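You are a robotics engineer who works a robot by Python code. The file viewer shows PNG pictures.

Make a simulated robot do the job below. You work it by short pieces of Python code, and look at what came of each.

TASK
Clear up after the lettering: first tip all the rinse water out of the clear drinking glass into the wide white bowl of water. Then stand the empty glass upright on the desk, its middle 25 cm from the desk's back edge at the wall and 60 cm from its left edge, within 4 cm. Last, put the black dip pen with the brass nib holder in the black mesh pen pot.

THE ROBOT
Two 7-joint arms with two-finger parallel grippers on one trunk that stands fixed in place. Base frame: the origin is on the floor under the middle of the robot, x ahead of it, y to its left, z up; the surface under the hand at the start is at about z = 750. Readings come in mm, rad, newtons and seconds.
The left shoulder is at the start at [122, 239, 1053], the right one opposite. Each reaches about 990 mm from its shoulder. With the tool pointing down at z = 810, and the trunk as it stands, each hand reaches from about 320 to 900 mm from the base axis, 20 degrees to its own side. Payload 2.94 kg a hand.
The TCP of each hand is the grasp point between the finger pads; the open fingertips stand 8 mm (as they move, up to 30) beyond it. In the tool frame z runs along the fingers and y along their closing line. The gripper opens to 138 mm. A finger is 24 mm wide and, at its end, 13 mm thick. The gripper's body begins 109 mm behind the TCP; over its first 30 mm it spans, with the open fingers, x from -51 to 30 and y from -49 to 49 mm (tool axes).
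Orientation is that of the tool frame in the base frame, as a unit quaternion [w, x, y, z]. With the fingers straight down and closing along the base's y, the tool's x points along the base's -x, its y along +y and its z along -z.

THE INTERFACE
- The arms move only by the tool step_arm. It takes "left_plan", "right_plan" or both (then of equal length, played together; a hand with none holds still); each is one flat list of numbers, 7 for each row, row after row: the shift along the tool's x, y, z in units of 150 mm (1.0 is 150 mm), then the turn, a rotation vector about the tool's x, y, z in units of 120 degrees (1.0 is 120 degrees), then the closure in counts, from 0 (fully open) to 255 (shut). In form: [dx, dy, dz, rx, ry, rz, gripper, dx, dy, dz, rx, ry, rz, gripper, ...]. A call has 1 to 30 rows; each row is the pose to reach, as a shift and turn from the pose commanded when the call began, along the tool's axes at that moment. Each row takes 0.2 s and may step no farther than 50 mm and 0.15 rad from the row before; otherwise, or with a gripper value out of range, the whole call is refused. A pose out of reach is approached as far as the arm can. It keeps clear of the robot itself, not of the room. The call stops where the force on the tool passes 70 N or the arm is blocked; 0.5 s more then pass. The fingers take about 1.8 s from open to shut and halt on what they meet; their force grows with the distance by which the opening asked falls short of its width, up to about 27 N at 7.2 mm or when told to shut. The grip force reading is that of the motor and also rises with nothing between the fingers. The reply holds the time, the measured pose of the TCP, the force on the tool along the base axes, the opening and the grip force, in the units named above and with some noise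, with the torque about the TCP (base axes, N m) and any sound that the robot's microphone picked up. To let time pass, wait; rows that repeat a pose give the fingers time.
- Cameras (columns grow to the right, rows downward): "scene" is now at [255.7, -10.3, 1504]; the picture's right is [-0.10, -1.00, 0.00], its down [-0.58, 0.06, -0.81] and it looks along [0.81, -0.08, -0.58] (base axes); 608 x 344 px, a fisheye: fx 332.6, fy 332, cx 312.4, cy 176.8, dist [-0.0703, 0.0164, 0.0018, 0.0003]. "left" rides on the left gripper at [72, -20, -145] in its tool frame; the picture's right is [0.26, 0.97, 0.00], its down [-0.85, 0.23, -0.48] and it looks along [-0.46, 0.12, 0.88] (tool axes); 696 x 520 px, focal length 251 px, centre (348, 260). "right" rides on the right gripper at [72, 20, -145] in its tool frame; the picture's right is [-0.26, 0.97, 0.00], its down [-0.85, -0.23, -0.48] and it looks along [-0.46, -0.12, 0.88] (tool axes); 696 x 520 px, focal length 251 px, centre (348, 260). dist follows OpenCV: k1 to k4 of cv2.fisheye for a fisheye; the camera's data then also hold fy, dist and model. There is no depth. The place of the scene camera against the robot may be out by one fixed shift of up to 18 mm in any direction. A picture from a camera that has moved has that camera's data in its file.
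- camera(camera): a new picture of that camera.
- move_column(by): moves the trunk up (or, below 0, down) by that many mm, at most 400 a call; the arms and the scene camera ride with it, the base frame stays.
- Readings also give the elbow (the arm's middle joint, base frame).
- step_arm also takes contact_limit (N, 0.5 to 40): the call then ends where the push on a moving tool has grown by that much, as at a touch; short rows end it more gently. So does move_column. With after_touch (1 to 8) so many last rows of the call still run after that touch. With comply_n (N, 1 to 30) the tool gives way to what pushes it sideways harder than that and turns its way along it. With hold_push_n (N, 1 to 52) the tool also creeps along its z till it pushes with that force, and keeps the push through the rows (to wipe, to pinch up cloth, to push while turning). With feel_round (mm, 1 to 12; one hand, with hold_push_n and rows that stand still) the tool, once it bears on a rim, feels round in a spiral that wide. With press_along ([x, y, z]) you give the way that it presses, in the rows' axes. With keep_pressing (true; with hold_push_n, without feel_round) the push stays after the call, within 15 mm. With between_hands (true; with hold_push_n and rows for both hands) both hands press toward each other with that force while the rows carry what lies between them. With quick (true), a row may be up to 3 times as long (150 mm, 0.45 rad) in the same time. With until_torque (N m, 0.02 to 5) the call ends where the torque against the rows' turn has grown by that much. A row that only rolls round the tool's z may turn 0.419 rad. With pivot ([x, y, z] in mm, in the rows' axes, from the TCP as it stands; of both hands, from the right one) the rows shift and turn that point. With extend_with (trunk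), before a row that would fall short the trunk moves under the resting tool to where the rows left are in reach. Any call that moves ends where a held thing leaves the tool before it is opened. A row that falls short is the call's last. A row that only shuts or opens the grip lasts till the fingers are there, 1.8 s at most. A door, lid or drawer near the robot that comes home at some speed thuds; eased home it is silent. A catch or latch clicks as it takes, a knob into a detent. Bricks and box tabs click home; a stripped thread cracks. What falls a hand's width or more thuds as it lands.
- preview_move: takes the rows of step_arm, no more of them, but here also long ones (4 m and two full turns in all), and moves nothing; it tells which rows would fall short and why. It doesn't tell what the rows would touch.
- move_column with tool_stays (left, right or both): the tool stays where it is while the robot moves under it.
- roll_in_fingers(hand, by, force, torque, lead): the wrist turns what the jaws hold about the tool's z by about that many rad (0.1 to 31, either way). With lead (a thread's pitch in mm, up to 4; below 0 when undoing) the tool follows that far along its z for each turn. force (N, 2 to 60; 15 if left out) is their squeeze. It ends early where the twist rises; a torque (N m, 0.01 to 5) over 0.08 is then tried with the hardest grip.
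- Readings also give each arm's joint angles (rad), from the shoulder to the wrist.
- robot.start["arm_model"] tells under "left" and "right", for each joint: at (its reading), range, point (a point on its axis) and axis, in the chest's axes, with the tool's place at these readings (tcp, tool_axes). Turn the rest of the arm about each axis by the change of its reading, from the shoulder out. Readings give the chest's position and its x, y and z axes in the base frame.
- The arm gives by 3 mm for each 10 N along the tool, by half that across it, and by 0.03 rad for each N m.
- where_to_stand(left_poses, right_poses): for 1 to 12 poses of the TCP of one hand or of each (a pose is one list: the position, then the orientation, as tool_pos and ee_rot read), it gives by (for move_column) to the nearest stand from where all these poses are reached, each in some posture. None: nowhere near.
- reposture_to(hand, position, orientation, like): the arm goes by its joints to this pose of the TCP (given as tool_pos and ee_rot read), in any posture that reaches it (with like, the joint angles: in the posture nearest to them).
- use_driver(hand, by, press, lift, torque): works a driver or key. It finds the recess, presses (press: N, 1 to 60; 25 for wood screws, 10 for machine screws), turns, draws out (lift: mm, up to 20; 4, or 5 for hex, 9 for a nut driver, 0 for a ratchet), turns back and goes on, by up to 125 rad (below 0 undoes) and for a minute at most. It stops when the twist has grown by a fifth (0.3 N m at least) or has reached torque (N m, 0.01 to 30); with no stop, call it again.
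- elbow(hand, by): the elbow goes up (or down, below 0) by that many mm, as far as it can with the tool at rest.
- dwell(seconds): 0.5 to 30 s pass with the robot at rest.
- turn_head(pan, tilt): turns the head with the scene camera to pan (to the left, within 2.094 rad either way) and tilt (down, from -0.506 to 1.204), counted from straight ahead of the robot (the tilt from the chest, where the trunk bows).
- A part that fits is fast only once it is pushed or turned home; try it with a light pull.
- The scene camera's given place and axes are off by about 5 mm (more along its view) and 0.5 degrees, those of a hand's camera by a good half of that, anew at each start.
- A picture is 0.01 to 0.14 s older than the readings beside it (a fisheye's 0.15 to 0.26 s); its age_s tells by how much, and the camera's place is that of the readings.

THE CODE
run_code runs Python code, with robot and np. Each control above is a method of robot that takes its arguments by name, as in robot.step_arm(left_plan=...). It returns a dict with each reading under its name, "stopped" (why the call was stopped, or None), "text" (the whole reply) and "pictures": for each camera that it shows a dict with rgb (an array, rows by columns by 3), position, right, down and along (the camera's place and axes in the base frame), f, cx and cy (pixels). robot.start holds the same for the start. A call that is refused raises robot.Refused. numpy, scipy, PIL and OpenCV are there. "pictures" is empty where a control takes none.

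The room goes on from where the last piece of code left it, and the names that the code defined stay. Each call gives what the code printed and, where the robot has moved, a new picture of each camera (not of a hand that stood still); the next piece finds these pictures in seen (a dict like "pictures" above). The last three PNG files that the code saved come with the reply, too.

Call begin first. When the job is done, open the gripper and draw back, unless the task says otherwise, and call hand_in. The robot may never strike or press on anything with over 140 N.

Request:
begin()

```text
The code runs in /workdir/runs/start0.
time: 0.0
left_tool_pos: [507.3, 211.0, 1132.2]
left_ee_rot: [0.0, 0.0, 1.0, 0.0]
left_wrist_force: [0.5, 0.7, -0.2]
left_torque: [-0.04, 0.0, 0.01]
left_finger_gap: 138.1
left_grasp_force: 0.1
left_joint angles: [2.169, 1.279, -1.216, 1.578, -1.068, 2.011, -2.222]
left_elbow: [351.0, 476.5, 1227.4]
right_tool_pos: [652.0, -321.8, 1139.5]
right_ee_rot: [0.0, 0.0, 1.0, 0.0]
right_wrist_force: [0.2, 0.2, -0.3]
right_torque: [0.01, 0.02, 0.01]
right_finger_gap: 138.1
right_grasp_force: 0.0
right_joint angles: [2.211, 1.229, -1.323, 1.384, 2.014, -2.011, 0.747]
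right_elbow: [360.8, -464.0, 1237.1]
trunk travel left (down, up): [-200.0, 534.0]
chest position: [78.8, -0.3, 1029.4]
chest axes: [[0.9763, -0.0002, -0.2166], [0.0002, 1.0, 0.0], [0.2166, -0.0001, 0.9763]]
head pan, tilt: [-0.096, 0.62]
at 0 s; pictures: scene, right, left
```

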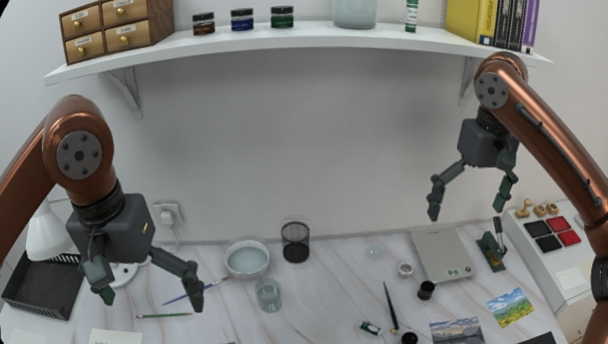

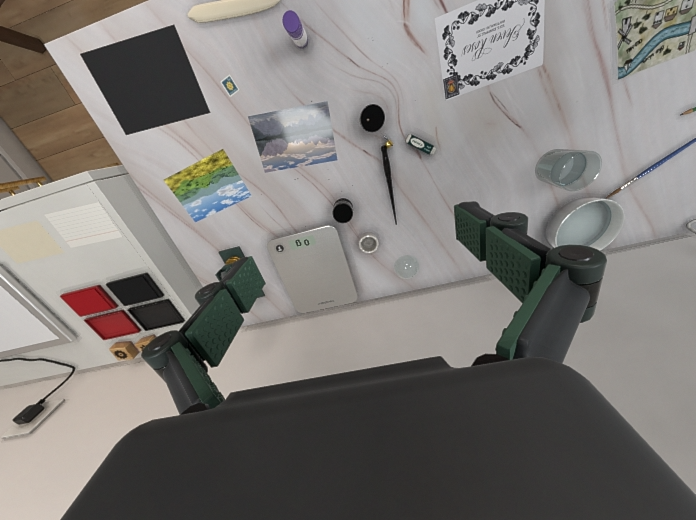

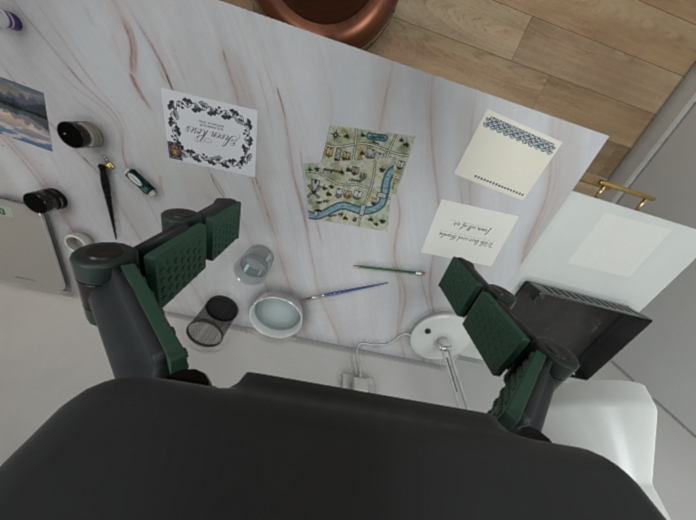

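```python
import numpy as np, cv2
from PIL import Image
s=robot.start
for k,v in s.items():
    if k=='pictures':
        for c,p in v.items():
            print(c,{a:(b if a!='rgb' else b.shape) for a,b in p.items()})
    else: print(k,v)
for c,p in s['pictures'].items():
    Image.fromarray(p['rgb']).resize((p['rgb'].shape[1]*2,p['rgb'].shape[0]*2),Image.LANCZOS).save(f'{c}0.png')
```

```text
stopped None
text time: 0.0
left_tool_pos: [507.3, 211.0, 1132.2]
left_ee_rot: [0.0, 0.0, 1.0, 0.0]
left_wrist_force: [0.5, 0.7, -0.2]
left_torque: [-0.04, 0.0, 0.01]
left_finger_gap: 138.1
left_grasp_force: 0.1
left_joint angles: [2.169, 1.279, -1.216, 1.578, -1.068, 2.011, -2.222]
left_elbow: [351.0, 476.5, 1227.4]
right_tool_pos: [652.0, -321.8, 1139.5]
right_ee_rot: [0.0, 0.0, 1.0, 0.0]
right_wrist_force: [0.2, 0.2, -0.3]
right_torque: [0.01, 0.02, 0.01]
right_finger_gap: 138.1
right_grasp_force: 0.0
right_joint angles: [2.211, 1.229, -1.323, 1.384, 2.014, -2.011, 0.747]
right_elbow: [360.8, -464.0, 1237.1]
trunk travel left (down, up): [-200.0, 534.0]
chest position: [78.8, -0.3, 1029.4]
chest axes: [[0.9763, -0.0002, -0.2166], [0.0002, 1.0, 0.0], [0.2166, -0.0001, 0.9763]]
head pan, tilt: [-0.096, 0.62]
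time 0.0
left_tool_pos [507.3, 211.0, 1132.2]
left_ee_rot [0.0, 0.0, 1.0, 0.0]
left_wrist_force [0.5, 0.7, -0.2]
left_torque [-0.04, 0.0, 0.01]
left_finger_gap 138.1
left_grasp_force 0.1
left_joint angles [2.169, 1.279, -1.216, 1.578, -1.068, 2.011, -2.222]
left_elbow [351.0, 476.5, 1227.4]
right_tool_pos [652.0, -321.8, 1139.5]
right_ee_rot [0.0, 0.0, 1.0, 0.0]
right_wrist_force [0.2, 0.2, -0.3]
right_torque [0.01, 0.02, 0.01]
right_finger_gap 138.1
right_grasp_force 0.0
right_joint angles [2.211, 1.229, -1.323, 1.384, 2.014, -2.011, 0.747]
right_elbow [360.8, -464.0, 1237.1]
trunk travel left (down, up) [-200.0, 534.0]
chest position [78.8, -0.3, 1029.4]
chest axes [[0.9763, -0.0002, -0.2166], [0.0002, 1.0, 0.0], [0.2166, -0.0001, 0.9763]]
head pan, tilt [-0.096, 0.62]
scene {'position': array([ 255.7,  -10.3, 1504. ]), 'right': array([-0.0966, -0.9953,  0.    ]), 'down': array([-0.5783,  0.0561, -0.8139]), 'along': array([ 0.8101, -0.0786, -0.581 ]), 'f': 332.6, 'cx': 312.4, 'cy': 176.8, 'fy': 332.0, 'dist': array([-0.0703,  0.0164,  0.0018,  0.0003]), 'model': 'fisheye', 'age_s': 0.212, 'rgb': (344, 608, 3)}
right {'position': array([ 577.2, -302.3, 1284.7]), 'right': array([ 2.619e-01,  9.651e-01, -3.000e-04]), 'down': array([ 0.8485, -0.2301,  0.4764]), 'along': array([ 0.4598, -0.125 , -0.8792]), 'f': 250.6, 'cx': 348.0, 'cy': 260.0, 'age_s': 0.041, 'rgb': (520, 696, 3)}
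left {'position': array([ 436.9,  192. , 1276.7]), 'right': array([-2.616e-01,  9.651e-01, -6.000e-04]), 'down': array([0.8492, 0.2305, 0.4751]), 'along': array([ 0.4587,  0.1237, -0.88  ]), 'f': 250.6, 'cx': 348.0, 'cy': 260.0, 'age_s': 0.034, 'rgb': (520, 696, 3)}
arm_model {'left': {'at': [2.17014, 1.27863, -1.21719, 1.57813, -1.06744, 2.00992, -2.2225], 'range': [[-1.15192, 2.96706], [-0.40143, 2.56563], [-2.56563, 2.56563], [0.03491, 2.51327], [-2.86234, 2.86234], [-2.00713, 2.00713], [-3.00197, 3.00197]], 'point': [[19.5, 175.0, 0.0], [37.6, 238.8, 32.7], [89.3, 317.4, 94.0], [224.2, 478.1, 254.2], [288.0, 420.5, 330.7], [341.4, 211.7, 444.9], [353.4, 211.7, 391.3]], 'axis': [[0.0001, -0.9553, -0.2955], [-0.5644, -0.244, 0.7886], [-0.4607, -0.6996, -0.5462], [0.7667, -0.0036, -0.642], [-0.4438, 0.7196, -0.5341], [0.7762, 0.6065, 0.1722], [-0.2167, 0.0001, 0.9762]], 'slides': [False, False, False, False, False, False, False], 'tcp': [397.1, 211.7, 194.1], 'tool_axes': [[-0.9762, 0.0001, -0.2167], [0.0001, 1.0, 0.0], [0.2167, -0.0001, -0.9762]]}, 'right': {'at': [2.21081, 1.22819, -1.32261, 1.38405, 2.01428, -2.00992, 0.74613], 'range': [[-1.15192, 2.96706], [-0.40143, 2.56563], [-2.56563, 2.56563], [0.03491, 2.51327], [-2.86234, 2.86234], [-2.00713, 2.00713], [-3.00197, 3.00197]], 'point': [[19.5, -174.9, 0.0], [37.0, -238.5, 33.4], [91.0, -312.6, 98.4], [232.0, -461.5, 264.6], [305.7, -418.5, 341.7], [479.9, -322.1, 482.7], [491.8, -322.1, 429.0]], 'axis': [[-0.0001, -0.9553, 0.2955], [0.5975, -0.2371, -0.766], [0.4804, -0.6591, 0.5787], [-0.7369, 0.0545, 0.6738], [0.5566, 0.6147, 0.5589], [0.6628, -0.7341, 0.1474], [0.2167, -0.0004, -0.9762]], 'slides': [False, False, False, False, False, False, False], 'tcp': [535.6, -322.2, 231.8], 'tool_axes': [[-0.9762, -0.0002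, -0.2167], [-0.0001, 1.0, -0.0004], [0.2167, -0.0004, -0.9762]]}}
at 0 s; pictures: scene0.png, right0.png, left0.png
```

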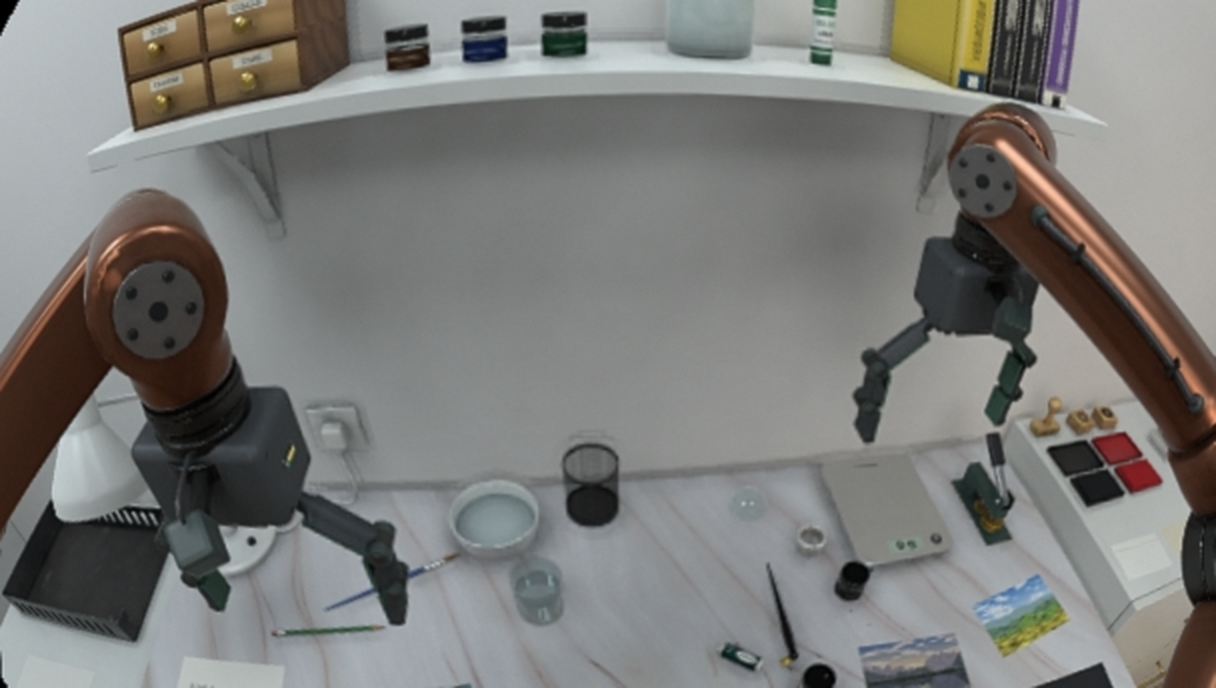

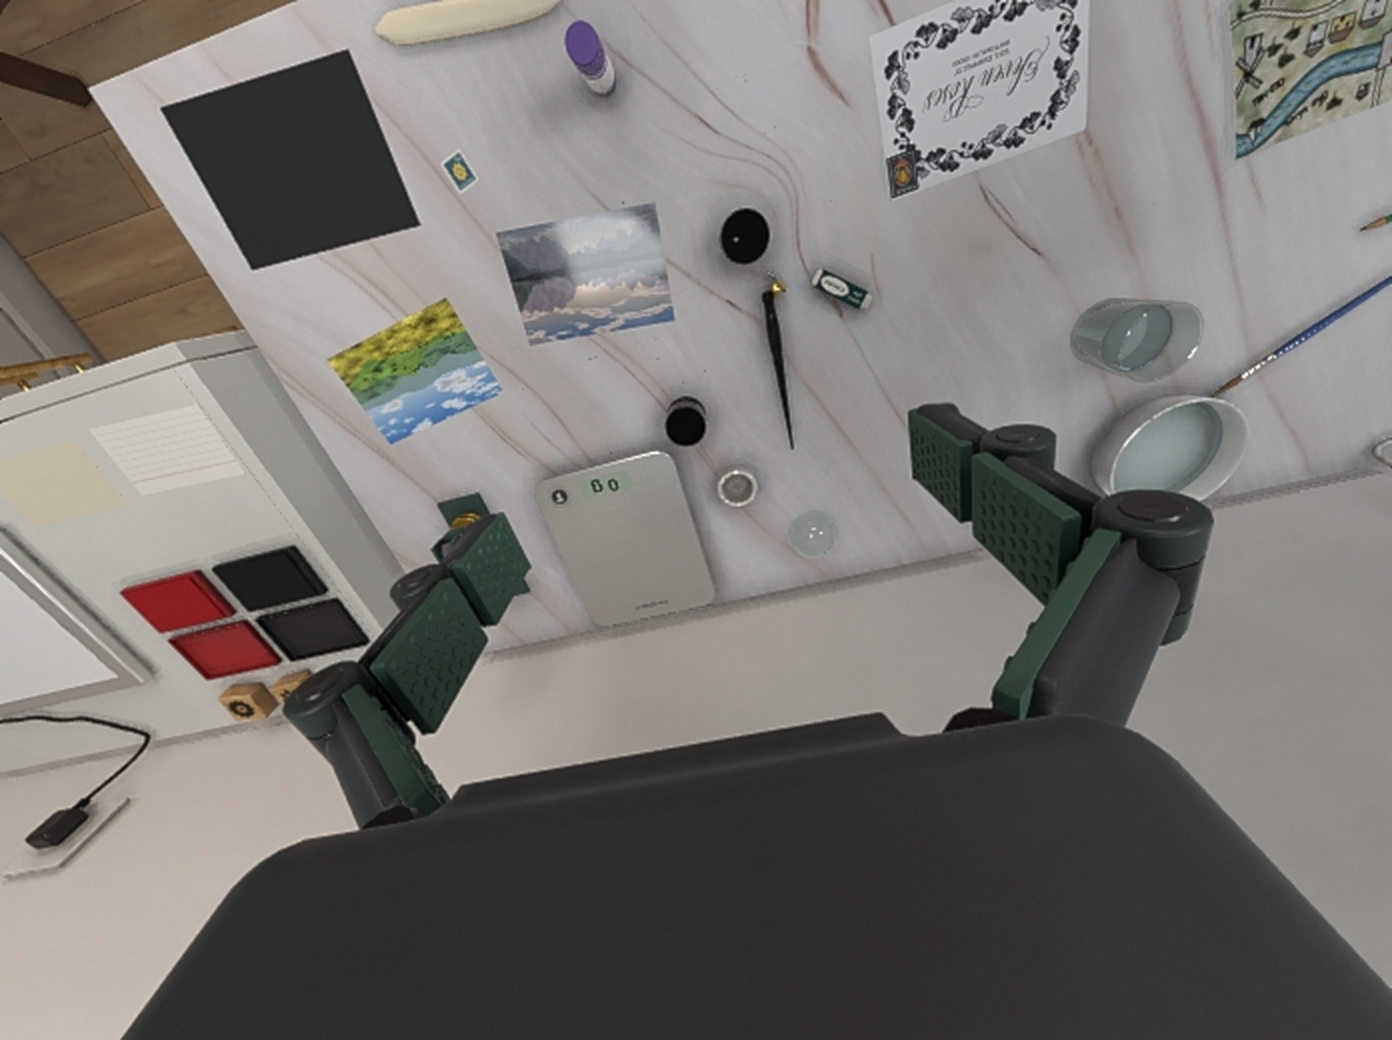

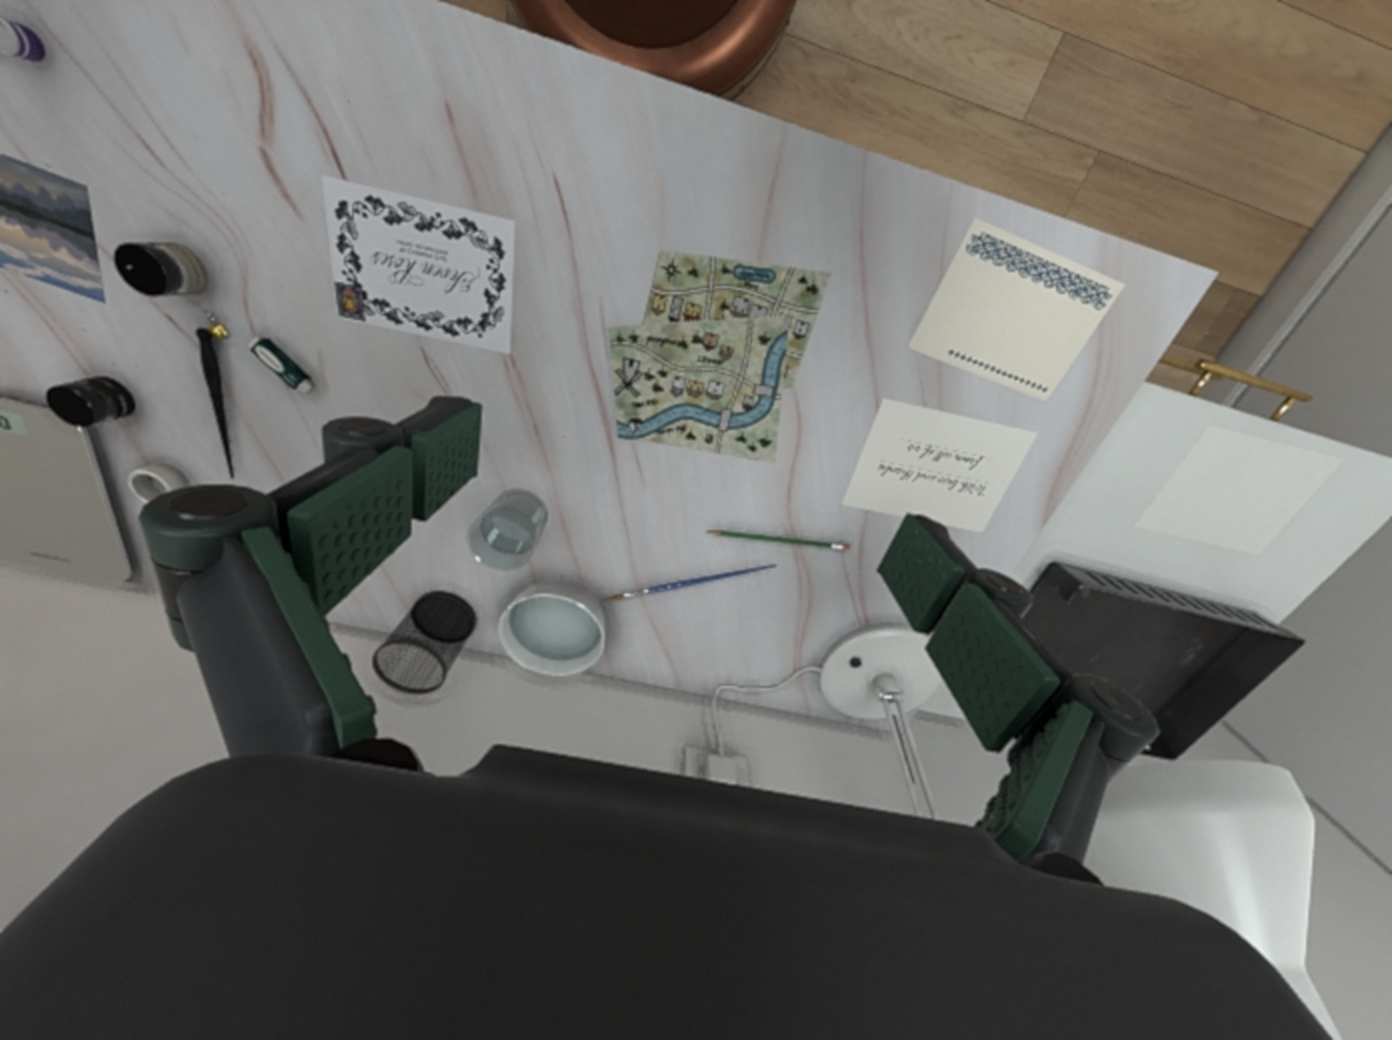

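```python
from scipy.spatial.transform import Rotation as Rot, Slerp
np.set_printoptions(precision=1,suppress=True,linewidth=150)
def ray(p,u,v):
    if p.get('model')=='fisheye':
        K=np.array([[p['f'],0,p['cx']],[0,p['fy'],p['cy']],[0,0,1.]])
        x,y=cv2.fisheye.undistortPoints(np.array([[[u,v]]],float),K,np.array(p['dist'],float))[0,0]
    else:
        x=(u-p['cx'])/p['f']; y=(v-p['cy'])/p['f']
    d=np.array(p['along'])+x*np.array(p['right'])+y*np.array(p['down'])
    return np.array(p['position'],float), d/np.linalg.norm(d)
def onz(p,u,v,z=750):
    o,d=ray(p,u,v); return o+d*(z-o[2])/d[2]
def proj(p,P):
    P=np.atleast_2d(np.array(P,float))-np.array(p['position'])
    c=np.stack([P@p['right'],P@p['down'],P@p['along']],1)
    if p.get('model')=='fisheye':
        K=np.array([[p['f'],0,p['cx']],[0,p['fy'],p['cy']],[0,0,1.]])
        return cv2.fisheye.distortPoints((c[:,:2]/c[:,2:])[None],K,np.array(p['dist'],float))[0]
    return c[:,:2]/c[:,2:]*p['f']+[p['cx'],p['cy']]
def tri(obs):
    A=np.zeros((3,3));b=np.zeros(3);rs=[]
    for p,u,v in obs:
        o,d=ray(p,u,v); M=np.eye(3)-np.outer(d,d);A+=M;b+=M@o;rs.append((o,M))
    X=np.linalg.solve(A,b); return X,[round(float(np.linalg.norm(M@(X-o))),1) for o,M in rs]
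P0=robot.start['pictures']; S,L,R=P0['scene'],P0['left'],P0['right']
print('pen tip',tri([(S,768/2,563/2),(L,232/2,477/2),(R,792/2,449/2)]))
print('pen brass',tri([(S,787/2,662/2),(L,219/2,330/2),(R,778/2,287/2)]))
print('card corner',tri([(L,323/2,177/2),(R,870/2,36/2)]))
print('card corner',tri([(L,510/2,353/2),(R,1087/2,131/2)]))
print('pencil tip',tri([(L,708/2,532/2),(R,1361/2,230/2),(S,385/2,627/2)]))
print('desk front left',onz(L,1217/2,271/2), 'front',onz(L,440/2,0))
print('left edge',onz(L,1147/2,383/2),onz(L,1040/2,540/2))
print('back edge',onz(L,700/2,703/2),onz(L,340/2,633/2),onz(L,940/2,724/2),onz(R,500/2,655/2),onz(R,900/2,570/2),onz(R,1350/2,474/2))
print('front right',onz(R,90/2,88/2))
print('glass base',onz(L,521/2,516/2),onz(R,1105/2,335/2),onz(S,540/2,603/2))
print('pot base',onz(L,443/2,617/2),onz(S,592/2,505/2))
print('bowl rim',tri([(L,552/2,630/2),(R,1175/2,452/2),(S,494/2,515/2)]))
print('glass rim',tri([(L,500/2,538/2),(R,1160/2,340/2),(S,536/2,577/2)]))
print('pot rim',tri([(L,410/2,664/2),(S,591/2,463/2)]))
```

```text
pen tip (array([ 788.7, -256.6,  754.8]), [12.4, 4.2, 8.4])
pen brass (array([ 622.9, -242.5,  755.7]), [12.9, 3.7, 9.6])
card corner (array([ 469.7, -132.2,  756.6]), [1.6, 1.6])
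card corner (array([576.5,  37. , 757.4]), [3.2, 3.2])
pencil tip (array([716. , 278.1, 756.2]), [6.0, 7.6, 13.3])
desk front left [326.  669.5 750. ] front [326.1 -41.5 750. ]
left edge [432.3 676.3 750. ] [628.3 678.3 750. ]
back edge [1008.4  352.7  750. ] [1006.9 -155.6  750. ] [956. 719. 750.] [ 994.5 -704.3  750. ] [ 995.7 -144.9  750. ] [996.3 366.8 750. ]
front right [ 333.3 -755.8  750. ]
glass base [760.7  63.8 750. ] [759.8  76.4 750. ] [746.7  55.8 750. ]
pot base [941.8 -21.2 750. ] [921.  -25.3 750. ]
bowl rim (array([882.5, 123.6, 792.9]), [5.2, 5.1, 9.9])
glass rim (array([744.3,  60.7, 827.4]), [3.5, 7.2, 9.7])
pot rim (array([944.4, -26.1, 825.9]), [6.3, 6.3])
at 0 s; pictures: none, as the robot has not moved
```

```python
def save(p,name,box=None,k=2):
    im=Image.fromarray(p['rgb'])
    if box: im=im.crop(box)
    im.resize((int(im.width*k),int(im.height*k)),Image.BICUBIC).save(name)
r=robot.turn_head(pan=0.0,tilt=0.95)
S1=robot.camera(camera='scene')['pictures']['scene']
save(S1,'s1.png')
r=robot.turn_head(pan=0.6,tilt=0.8)
S2=robot.camera(camera='scene')['pictures']['scene']
save(S2,'s2.png')
r=robot.turn_head(pan=0.0,tilt=0.8)
print(r['text'])
def onx(p,u,v,x):
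    o,d=ray(p,u,v); return o+d*(x-o[0])/d[0]
print('bracket bottom',onx(S,277/2,237/2,995),onx(S,927/2,210/2,995))
print('bracket top',onx(S,268/2,135/2,995),onx(S,950/2,115/2,995))
for x in (750,800,850): print('shelf front',onx(S,600/2,95/2,x),onx(S,90/2,170/2,x),onx(S,1105/2,135/2,x))
print('shelf back top',onx(S,620/2,45/2,995))
```

```text
time: 4.0
left_tool_pos: [507.3, 211.1, 1132.2]
left_ee_rot: [0.0, 0.0, 1.0, 0.0]
left_wrist_force: [0.1, -0.7, -0.2]
left_torque: [0.0, 0.06, 0.01]
left_finger_gap: 138.1
left_grasp_force: 0.1
left_joint angles: [2.169, 1.279, -1.216, 1.578, -1.068, 2.011, -2.222]
left_elbow: [351.0, 476.5, 1227.4]
right_tool_pos: [652.1, -321.7, 1139.5]
right_ee_rot: [0.0, 0.0, 1.0, 0.0]
right_wrist_force: [-0.1, 1.1, 0.0]
right_torque: [-0.02, 0.05, 0.0]
right_finger_gap: 138.1
right_grasp_force: 0.1
right_joint angles: [2.211, 1.229, -1.323, 1.384, 2.014, -2.011, 0.747]
right_elbow: [360.8, -464.0, 1237.1]
trunk travel left (down, up): [-200.0, 534.0]
chest position: [78.8, -0.3, 1029.4]
chest axes: [[0.9763, 0.0, -0.2166], [0.0, 1.0, 0.0], [0.2166, 0.0, 0.9763]]
head pan, tilt: [0.0, 0.798]
bracket bottom [ 995.   369.7 1190.4] [ 995.  -500.4 1188.5]
bracket top [ 995.   352.  1329.5] [ 995.  -511.2 1330. ]
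shelf front [ 750.   -39.5 1390.1] [ 750.   443.4 1395.1] [ 750.  -561.1 1395.3]
shelf front [ 800.   -42.5 1378.6] [ 800.   489.3 1384.1] [ 800.  -616.8 1384.3]
shelf front [ 850.   -45.4 1367.1] [ 850.   535.2 1373.1] [ 850.  -672.5 1373.3]
shelf back top [ 995.   -76.7 1393.2]
at 4 s; pictures: scene, s1.png, s2.png
```

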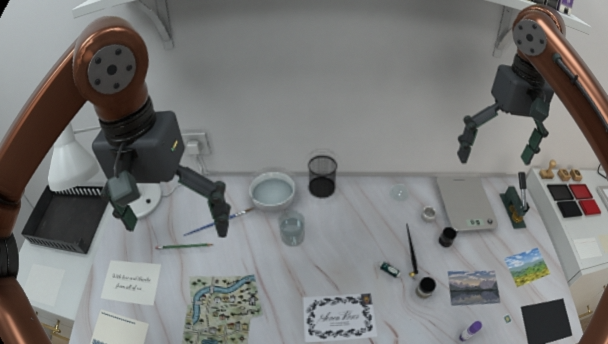

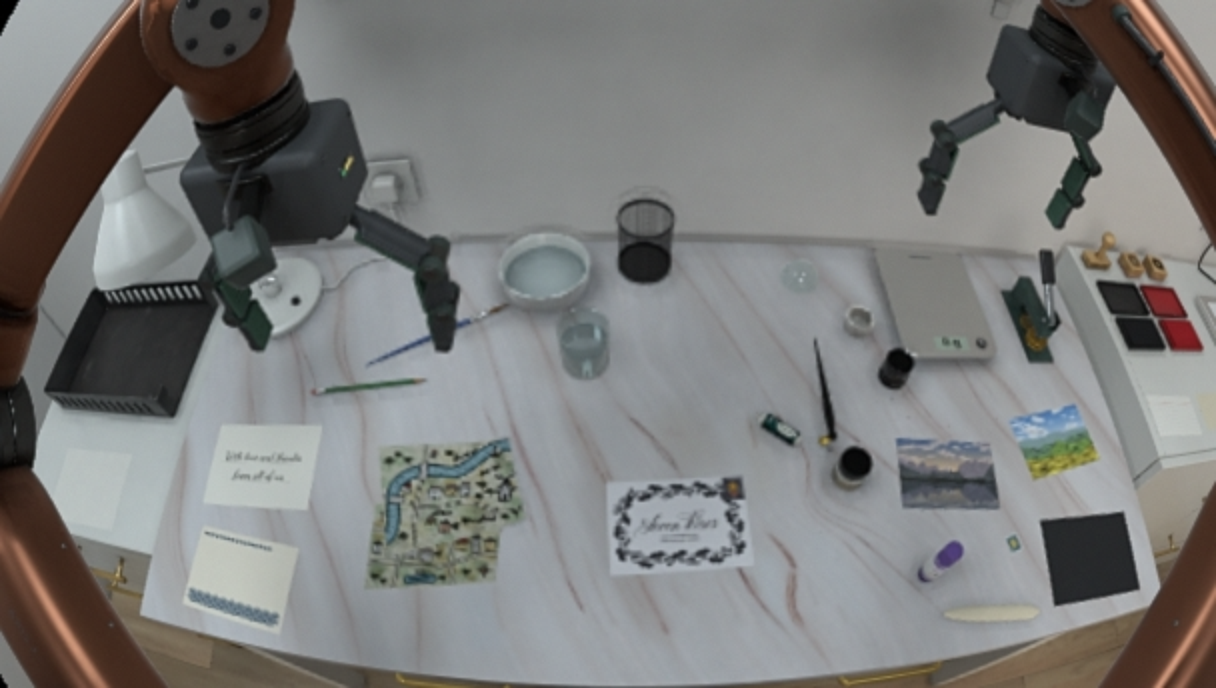

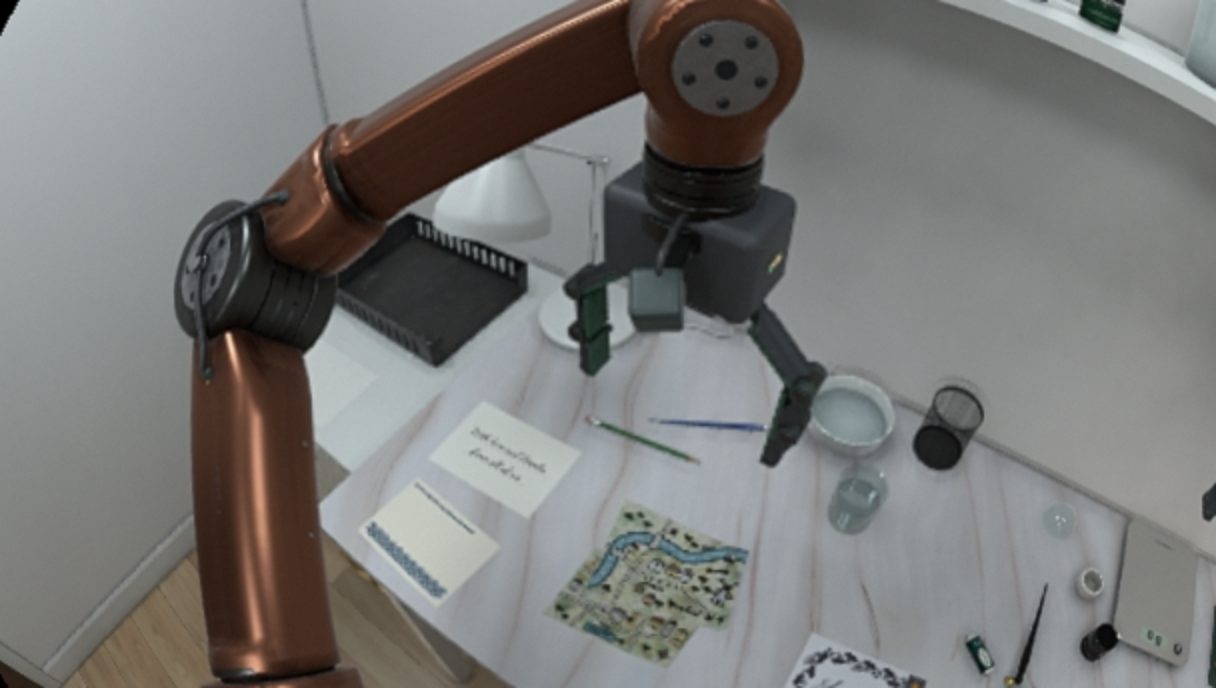

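```python
state={'r':r}
grip={'left':0,'right':0}
def q2R(q): return Rot.from_quat([q[1],q[2],q[3],q[0]])
def R2q(Rr):
    x,y,z,w=Rr.as_quat(); return [float(w),float(x),float(y),float(z)]
cmd={h:(np.array(r[h+'_tool_pos'],float),q2R(r[h+'_ee_rot'])) for h in ('left','right')}
def meas(h,r=None):
    r=r or state['r']; return np.array(r[h+'_tool_pos'],float),q2R(r[h+'_ee_rot'])
def sync(h): cmd[h]=meas(h)
def rows_for(h,poses,g=None):
    p0,R0=cmd[h]; out=[]
    for i,(p,Rr) in enumerate(poses):
        gg=grip[h] if g is None else (g[i] if hasattr(g,'__len__') else g)
        out+=list(R0.inv().apply(np.array(p)-p0)/150)+list((R0.inv()*Rr).as_rotvec()/np.radians(120))+[gg]
    return [float(a) for a in out]
def interp(a,b,step=30,rstep=0.1,n=None,ease=False):
    (p0,R0),(p1,R1)=a,b; p1=np.array(p1,float)
    rv=(R0.inv()*R1).as_rotvec()
    k=1.5 if ease else 1
    if n is None: n=max(1,int(np.ceil(k*max(np.linalg.norm(p1-p0)/step,np.linalg.norm(rv)/rstep))))
    ts=np.arange(1,n+1)/n
    if ease: ts=3*ts**2-2*ts**3
    return [(p0+(p1-p0)*t,R0*Rot.from_rotvec(rv*t)) for t in ts]
def brief(h,r):
    p,Rr=meas(h,r); e=np.linalg.norm(p-cmd[h][0]); ea=np.degrees((Rr.inv()*cmd[h][1]).magnitude())
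    print(h,'t',r['time'],'pos',p,'err %.1f mm %.1f deg'%(e,ea),'F',r[h+'_wrist_force'],'T',r[h+'_torque'],'gap',r[h+'_finger_gap'],'gf',r[h+'_grasp_force'],'q',r[h+'_joint angles'],'elb',r[h+'_elbow'],'stopped',r['stopped'])
    ex=[l for l in r['text'].split('\n') if not l.startswith(('left_','right_','time','trunk travel','chest','head pan'))]
    if ex: print('  ',ex)
def play(h,poses,g=None,quiet=False,**kw):
    for i in range(0,len(poses),30):
        ch=poses[i:i+30]
        gg=g[i:i+30] if hasattr(g,'__len__') else g
        r=robot.step_arm(**{h+'_plan':rows_for(h,ch,gg)},**kw); state['r']=r
        if gg is not None: grip[h]=gg[-1] if hasattr(gg,'__len__') else gg
        cmd[h]=(np.array(ch[-1][0],float),ch[-1][1])
        if not quiet or r['stopped']: brief(h,r)
        if r['stopped']:
            sync(h); break
    return r
def go(h,p,Rr=None,step=30,rstep=0.1,g=None,ease=False,hold=0,**kw):
    Rr=cmd[h][1] if Rr is None else Rr
    ps=interp(cmd[h],(p,Rr),step,rstep,ease=ease); ps+= [ps[-1]]*hold
    return play(h,ps,g,**kw)
def prev(h,poses):
    r=robot.preview_move(**{h+'_plan':rows_for(h,poses)}); print(r['text']); return r
def cam(c): return robot.camera(camera=c)['pictures'][c]
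def frame(z,xhint):
    z=np.array(z,float);z/=np.linalg.norm(z);x=np.array(xhint,float);x-=z*(x@z);x/=np.linalg.norm(x)
    return Rot.from_matrix(np.stack([x,np.cross(z,x),z],1))
DOWN=frame([0,0,-1],[-1,0,0])
print('lamp shade',tri([(S1,145/2,255/2),(S2,493/2,212/2),(L,1200/2,790/2)]))
prev('left',[([740,130,1000],DOWN)])
prev('right',[([720,-230,950],DOWN)])
```

```text
lamp shade (array([ 565.9,  425.1, 1159.3]), [4.4, 6.1, 4.5])
every row is in reach
every row is in reach
at 4 s; pictures: scene
```

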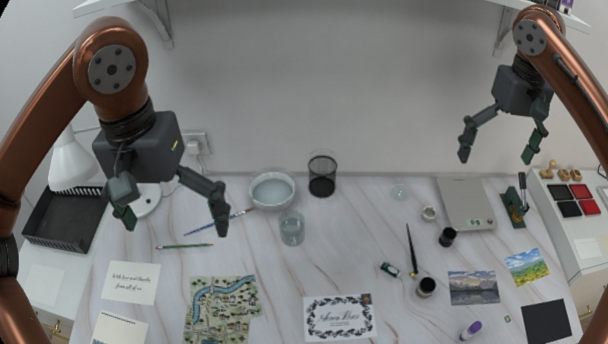

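```python
go('right',[660,-300,960],DOWN,ease=True)
go('right',[770,-250,930],DOWN,ease=True)
Ra=cam('right'); save(Ra,'a.png')
```

```text
right t 6.7 pos [ 660.4 -300.7  959.5] err 0.9 mm 0.1 deg F [0.2, -0.5, 0.3] T [0.0, 0.0, 0.02] gap 138.1 gf 0.0 q [2.066, 1.306, -1.55, 1.726, 1.97, -1.593, 0.836] elb [358.1, -493.7, 1197.8] stopped None
   ["right joints allow a turn about the tool's z of: [2.269, -3.84]"]
right t 9.4 pos [ 769.7 -250.   931. ] err 1.0 mm 0.0 deg F [0.4, 0.3, -1.0] T [0.0, -0.02, -0.02] gap 138.1 gf 0.1 q [2.011, 0.965, -1.564, 1.251, 1.927, -1.587, 0.689] elb [443.0, -398.4, 1170.0] stopped None
   ["right joints allow a turn about the tool's z of: [2.443, -3.665]"]
at 9 s; pictures: scene, right, a.png
```

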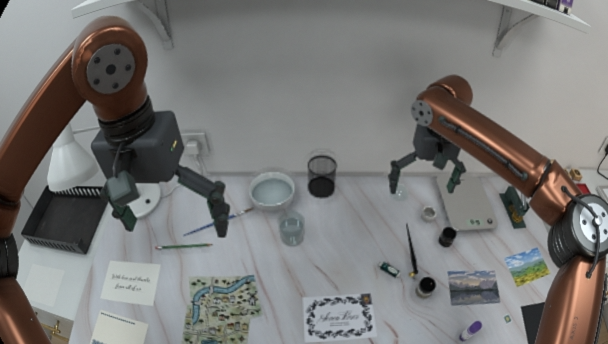

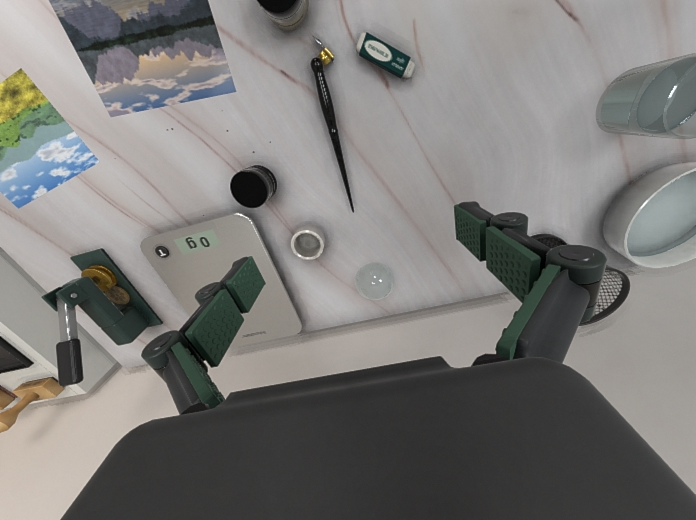

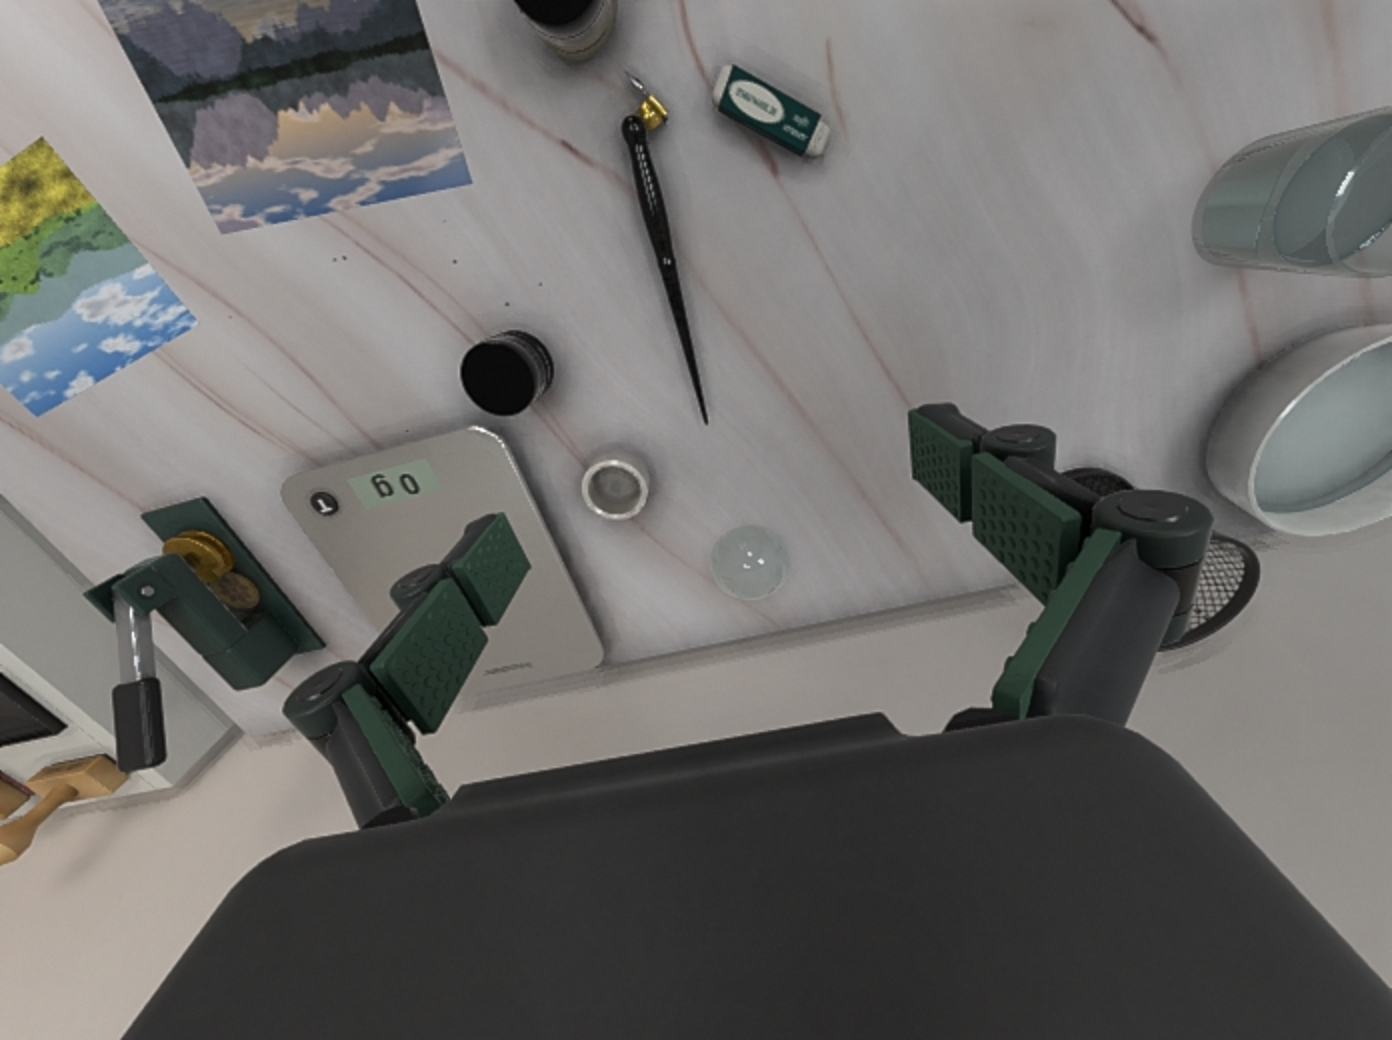

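```python
go('right',[790,-60,960],DOWN,ease=True)
Rb=cam('right'); save(Rb,'b.png')
go('right',[820,60,960],DOWN,ease=True)
Rc=cam('right'); save(Rc,'c.png')
```

```text
right t 12.4 pos [789.8 -60.6 960. ] err 0.6 mm 0.0 deg F [-0.4, -0.2, 0.3] T [0.04, 0.01, -0.01] gap 138.1 gf 0.0 q [2.082, 0.525, -1.484, 0.869, 1.92, -1.676, 0.785] elb [481.6, -237.7, 1172.1] stopped None
   ["right joints allow a turn about the tool's z of: [2.269, -3.84]"]
right t 14.9 pos [800.8 -11.4 960.2] err 73.9 mm 0.2 deg F [0.6, 0.2, 0.4] T [-0.04, 0.03, -0.01] gap 138.1 gf 0.1 q [2.08, 0.225, -1.26, 0.387, 1.676, -1.794, 0.621] elb [471.2, -132.1, 1140.0] stopped None
   ['right hand out of reach, approached as far as the arm can: row 4 (row 4: the arm is stretched; short by 24.0 mm and 0.0 rad)', "right joints allow a turn about the tool's z of: [2.443, -3.665]"]
at 15 s; pictures: scene, right, b.png, c.png
```

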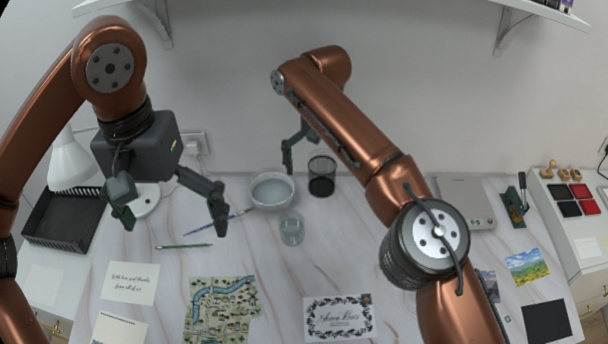

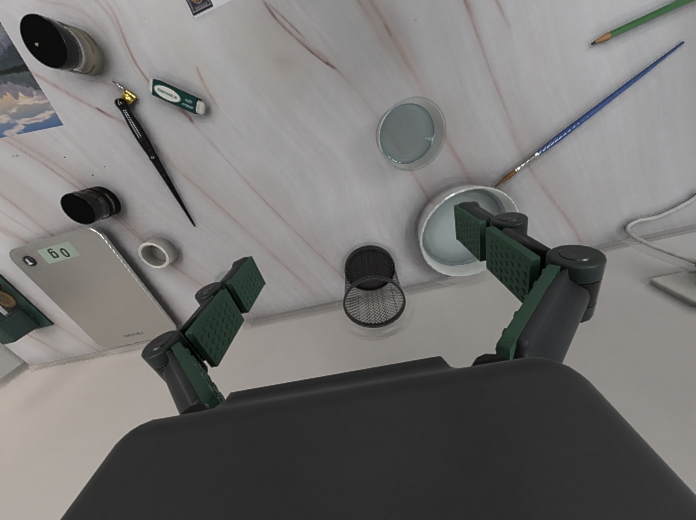

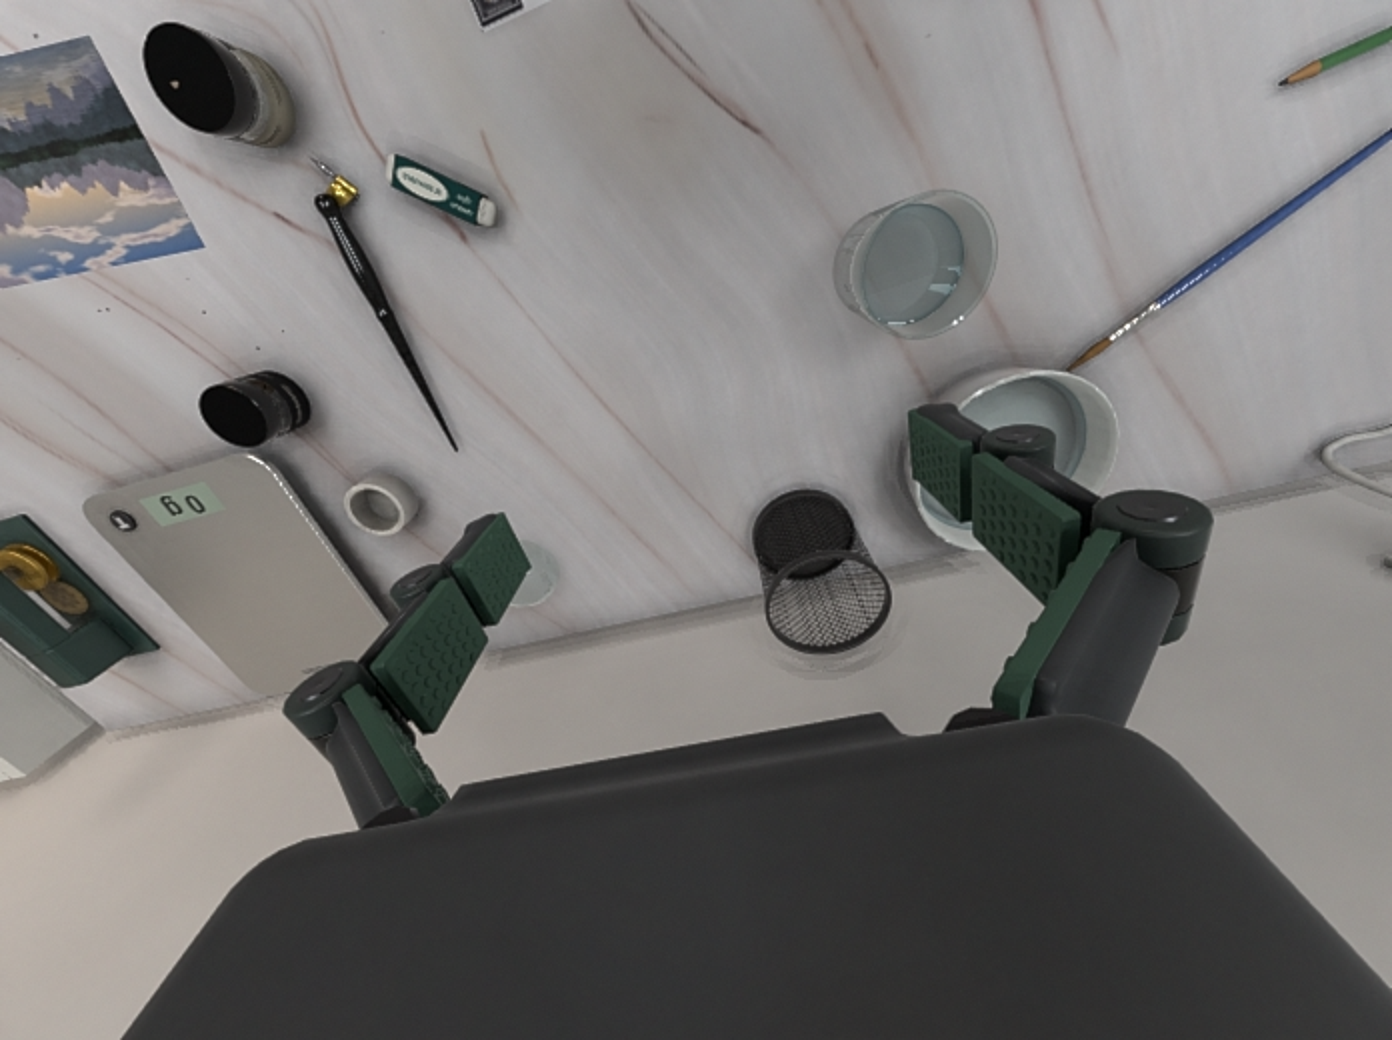

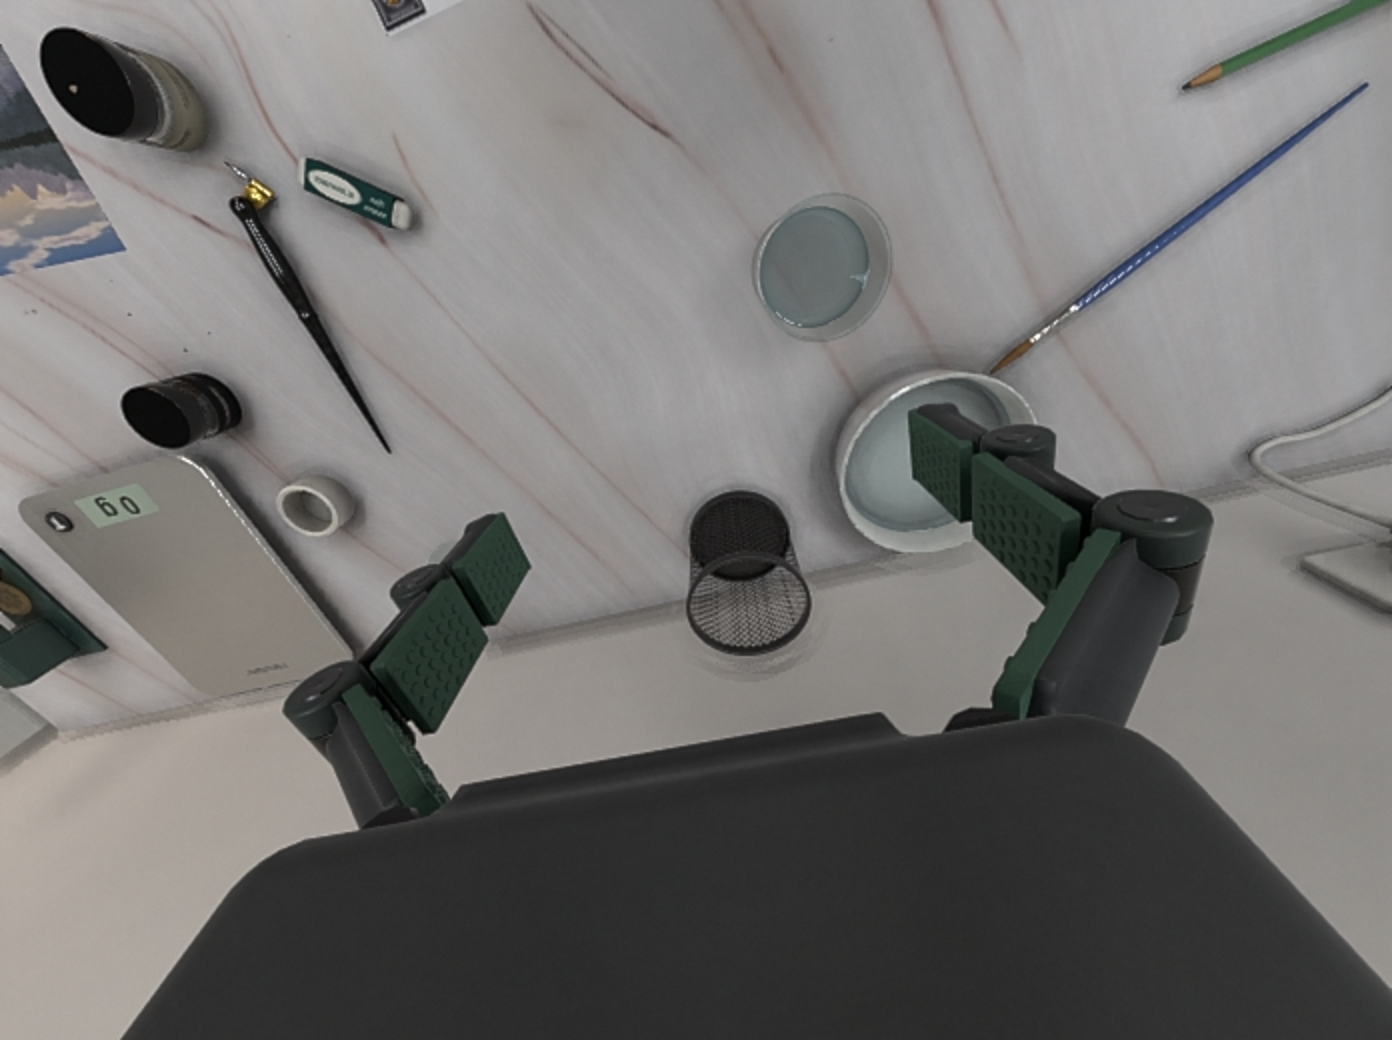

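```python
sync('right')
go('right',[770,-50,960],DOWN,ease=True)
from scipy.optimize import least_squares
def circ(c,rad,n=90,Rr=None):
    a=np.linspace(0,2*np.pi,n); P=np.stack([rad*np.cos(a),rad*np.sin(a),0*a],1)
    if Rr is not None: P=Rr.apply(P)
    return P+np.array(c,float)
def fitc(obs,x0,z=None):
    def f(x):
        res=[]
        for p,pts in obs:
            for u,v in pts:
                o,d=ray(p,u/2,v/2); zz=x[2] if z is None else z; X=o+d*(zz-o[2])/d[2]
                res.append(np.hypot(X[0]-x[0],X[1]-x[1])-x[3])
        return res
    s=least_squares(f,x0); print(s.x,'rms',np.sqrt(np.mean(s.fun**2))); return s.x
gl=fitc([(Rb,[(945,190),(997,255),(915,338),(851,275),(880,212),(965,318)]),(Rc,[(835,193),(891,258),(820,341),(754,275),(780,216),(868,318)]),(Ra,[(1325,232),(1345,170),(1360,273)]),(R,[(1203,330),(1165,301),(1117,350),(1150,380)])],[750,65,835,35])
bw=fitc([(Rb,[(1040,369),(1119,435),(975,388),(917,500),(960,545),(1100,392)]),(Rc,[(950,371),(842,480),(910,552),(880,400),(1020,397),(862,532)]),(Ra,[(1248,490),(1300,533),(1290,400),(1390,338)]),(R,[(1248,425),(1200,396),(1108,470),(1140,420)])],[880,125,800,60])
pt=fitc([(Rb,[(766,605),(891,597),(828,551),(825,653)]),(Rc,[(686,603),(811,603),(748,551),(750,655)]),(Ra,[(1259,570),(1220,533),(1180,648)])],[935,-25,840,38])
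ptb=fitc([(Rb,[(752,535),(853,528),(805,489),(800,578)]),(Rc,[(690,535),(789,533),(740,491),(738,579)])],[935,-25,750,38],z=753)
print('tail',tri([(R,792/2,449/2),(Ra,706/2,424/2),(Rb,457/2,451/2),(Rc,389/2,452/2)]))
print('nib',tri([(Ra,626/2,70/2),(Rb,311/2,157/2),(Rc,225/2,162/2)]))
print('head',tri([(Ra,631/2,116/2),(Rb,322/2,194/2),(Rc,236/2,197/2)]))
print('card',tri([(R,892/2,197/2),(Rb,485/2,31/2),(Rc,388/2,36/2)]))
print('photo',tri([(R,675/2,320/2),(Ra,471/2,183/2),(Rb,205/2,247/2),(Rc,126/2,250/2)]))
def draw(p,curves,name,box=None,k=3):
    im=cv2.resize(p['rgb'],None,fx=k,fy=k,interpolation=cv2.INTER_CUBIC)
    for C in curves:
        uv=(proj(p,C)+0.0)*k
        for a in uv: 
            if np.all(np.abs(a)<1e4): cv2.circle(im,(int(a[0]),int(a[1])),1,(255,0,0),-1)
    if box: im=im[box[1]*k:box[3]*k,box[0]*k:box[2]*k]
    Image.fromarray(im).save(name)
cur=[circ(gl[:3],gl[3],40),circ(bw[:3],bw[3],40),circ(pt[:3],pt[3],40),circ([gl[0],gl[1],750],gl[3]-4,40)]
draw(Ra,cur,'a.png',(480,20,696,340),4);draw(Rb,cur,'b.png',(350,70,600,340),4);draw(L,cur,'c.png',(160,220,330,360),6)
```

```text
right t 16.3 pos [769.7 -49.1 959.9] err 1.0 mm 0.0 deg F [0.4, 0.4, -0.4] T [0.03, -0.01, 0.02] gap 138.1 gf 0.0 q [1.946, 0.548, -1.154, 1.028, 1.669, -1.817, 0.923] elb [492.1, -258.0, 1128.4] stopped None
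   ["right joints allow a turn about the tool's z of: [2.094, -3.84]"]
[752.6  68.1 825.5  34.3] rms 1.2031326596165435
[897.1 133.6 789.7  65.9] rms 1.5002775164526092
[934.2 -11.3 846.6  41.3] rms 1.5140232714576582
[ 935.6  -10.8 1949.4   41.2] rms 0.6752398318701874
tail (array([ 797.2, -250.5,  749.6]), [0.5, 1.2, 0.9, 0.6])
nib (array([ 611.7, -243.6,  752.5]), [0.5, 1.4, 1.0])
head (array([ 629.6, -246.8,  755.4]), [1.0, 1.2, 0.3])
card (array([ 585.9, -122.5,  749.2]), [2.0, 0.1, 1.9])
photo (array([ 632.8, -340.1,  747.3]), [0.8, 1.3, 1.2, 0.7])
at 16 s; pictures: scene, right, a.png, b.png, c.png
```

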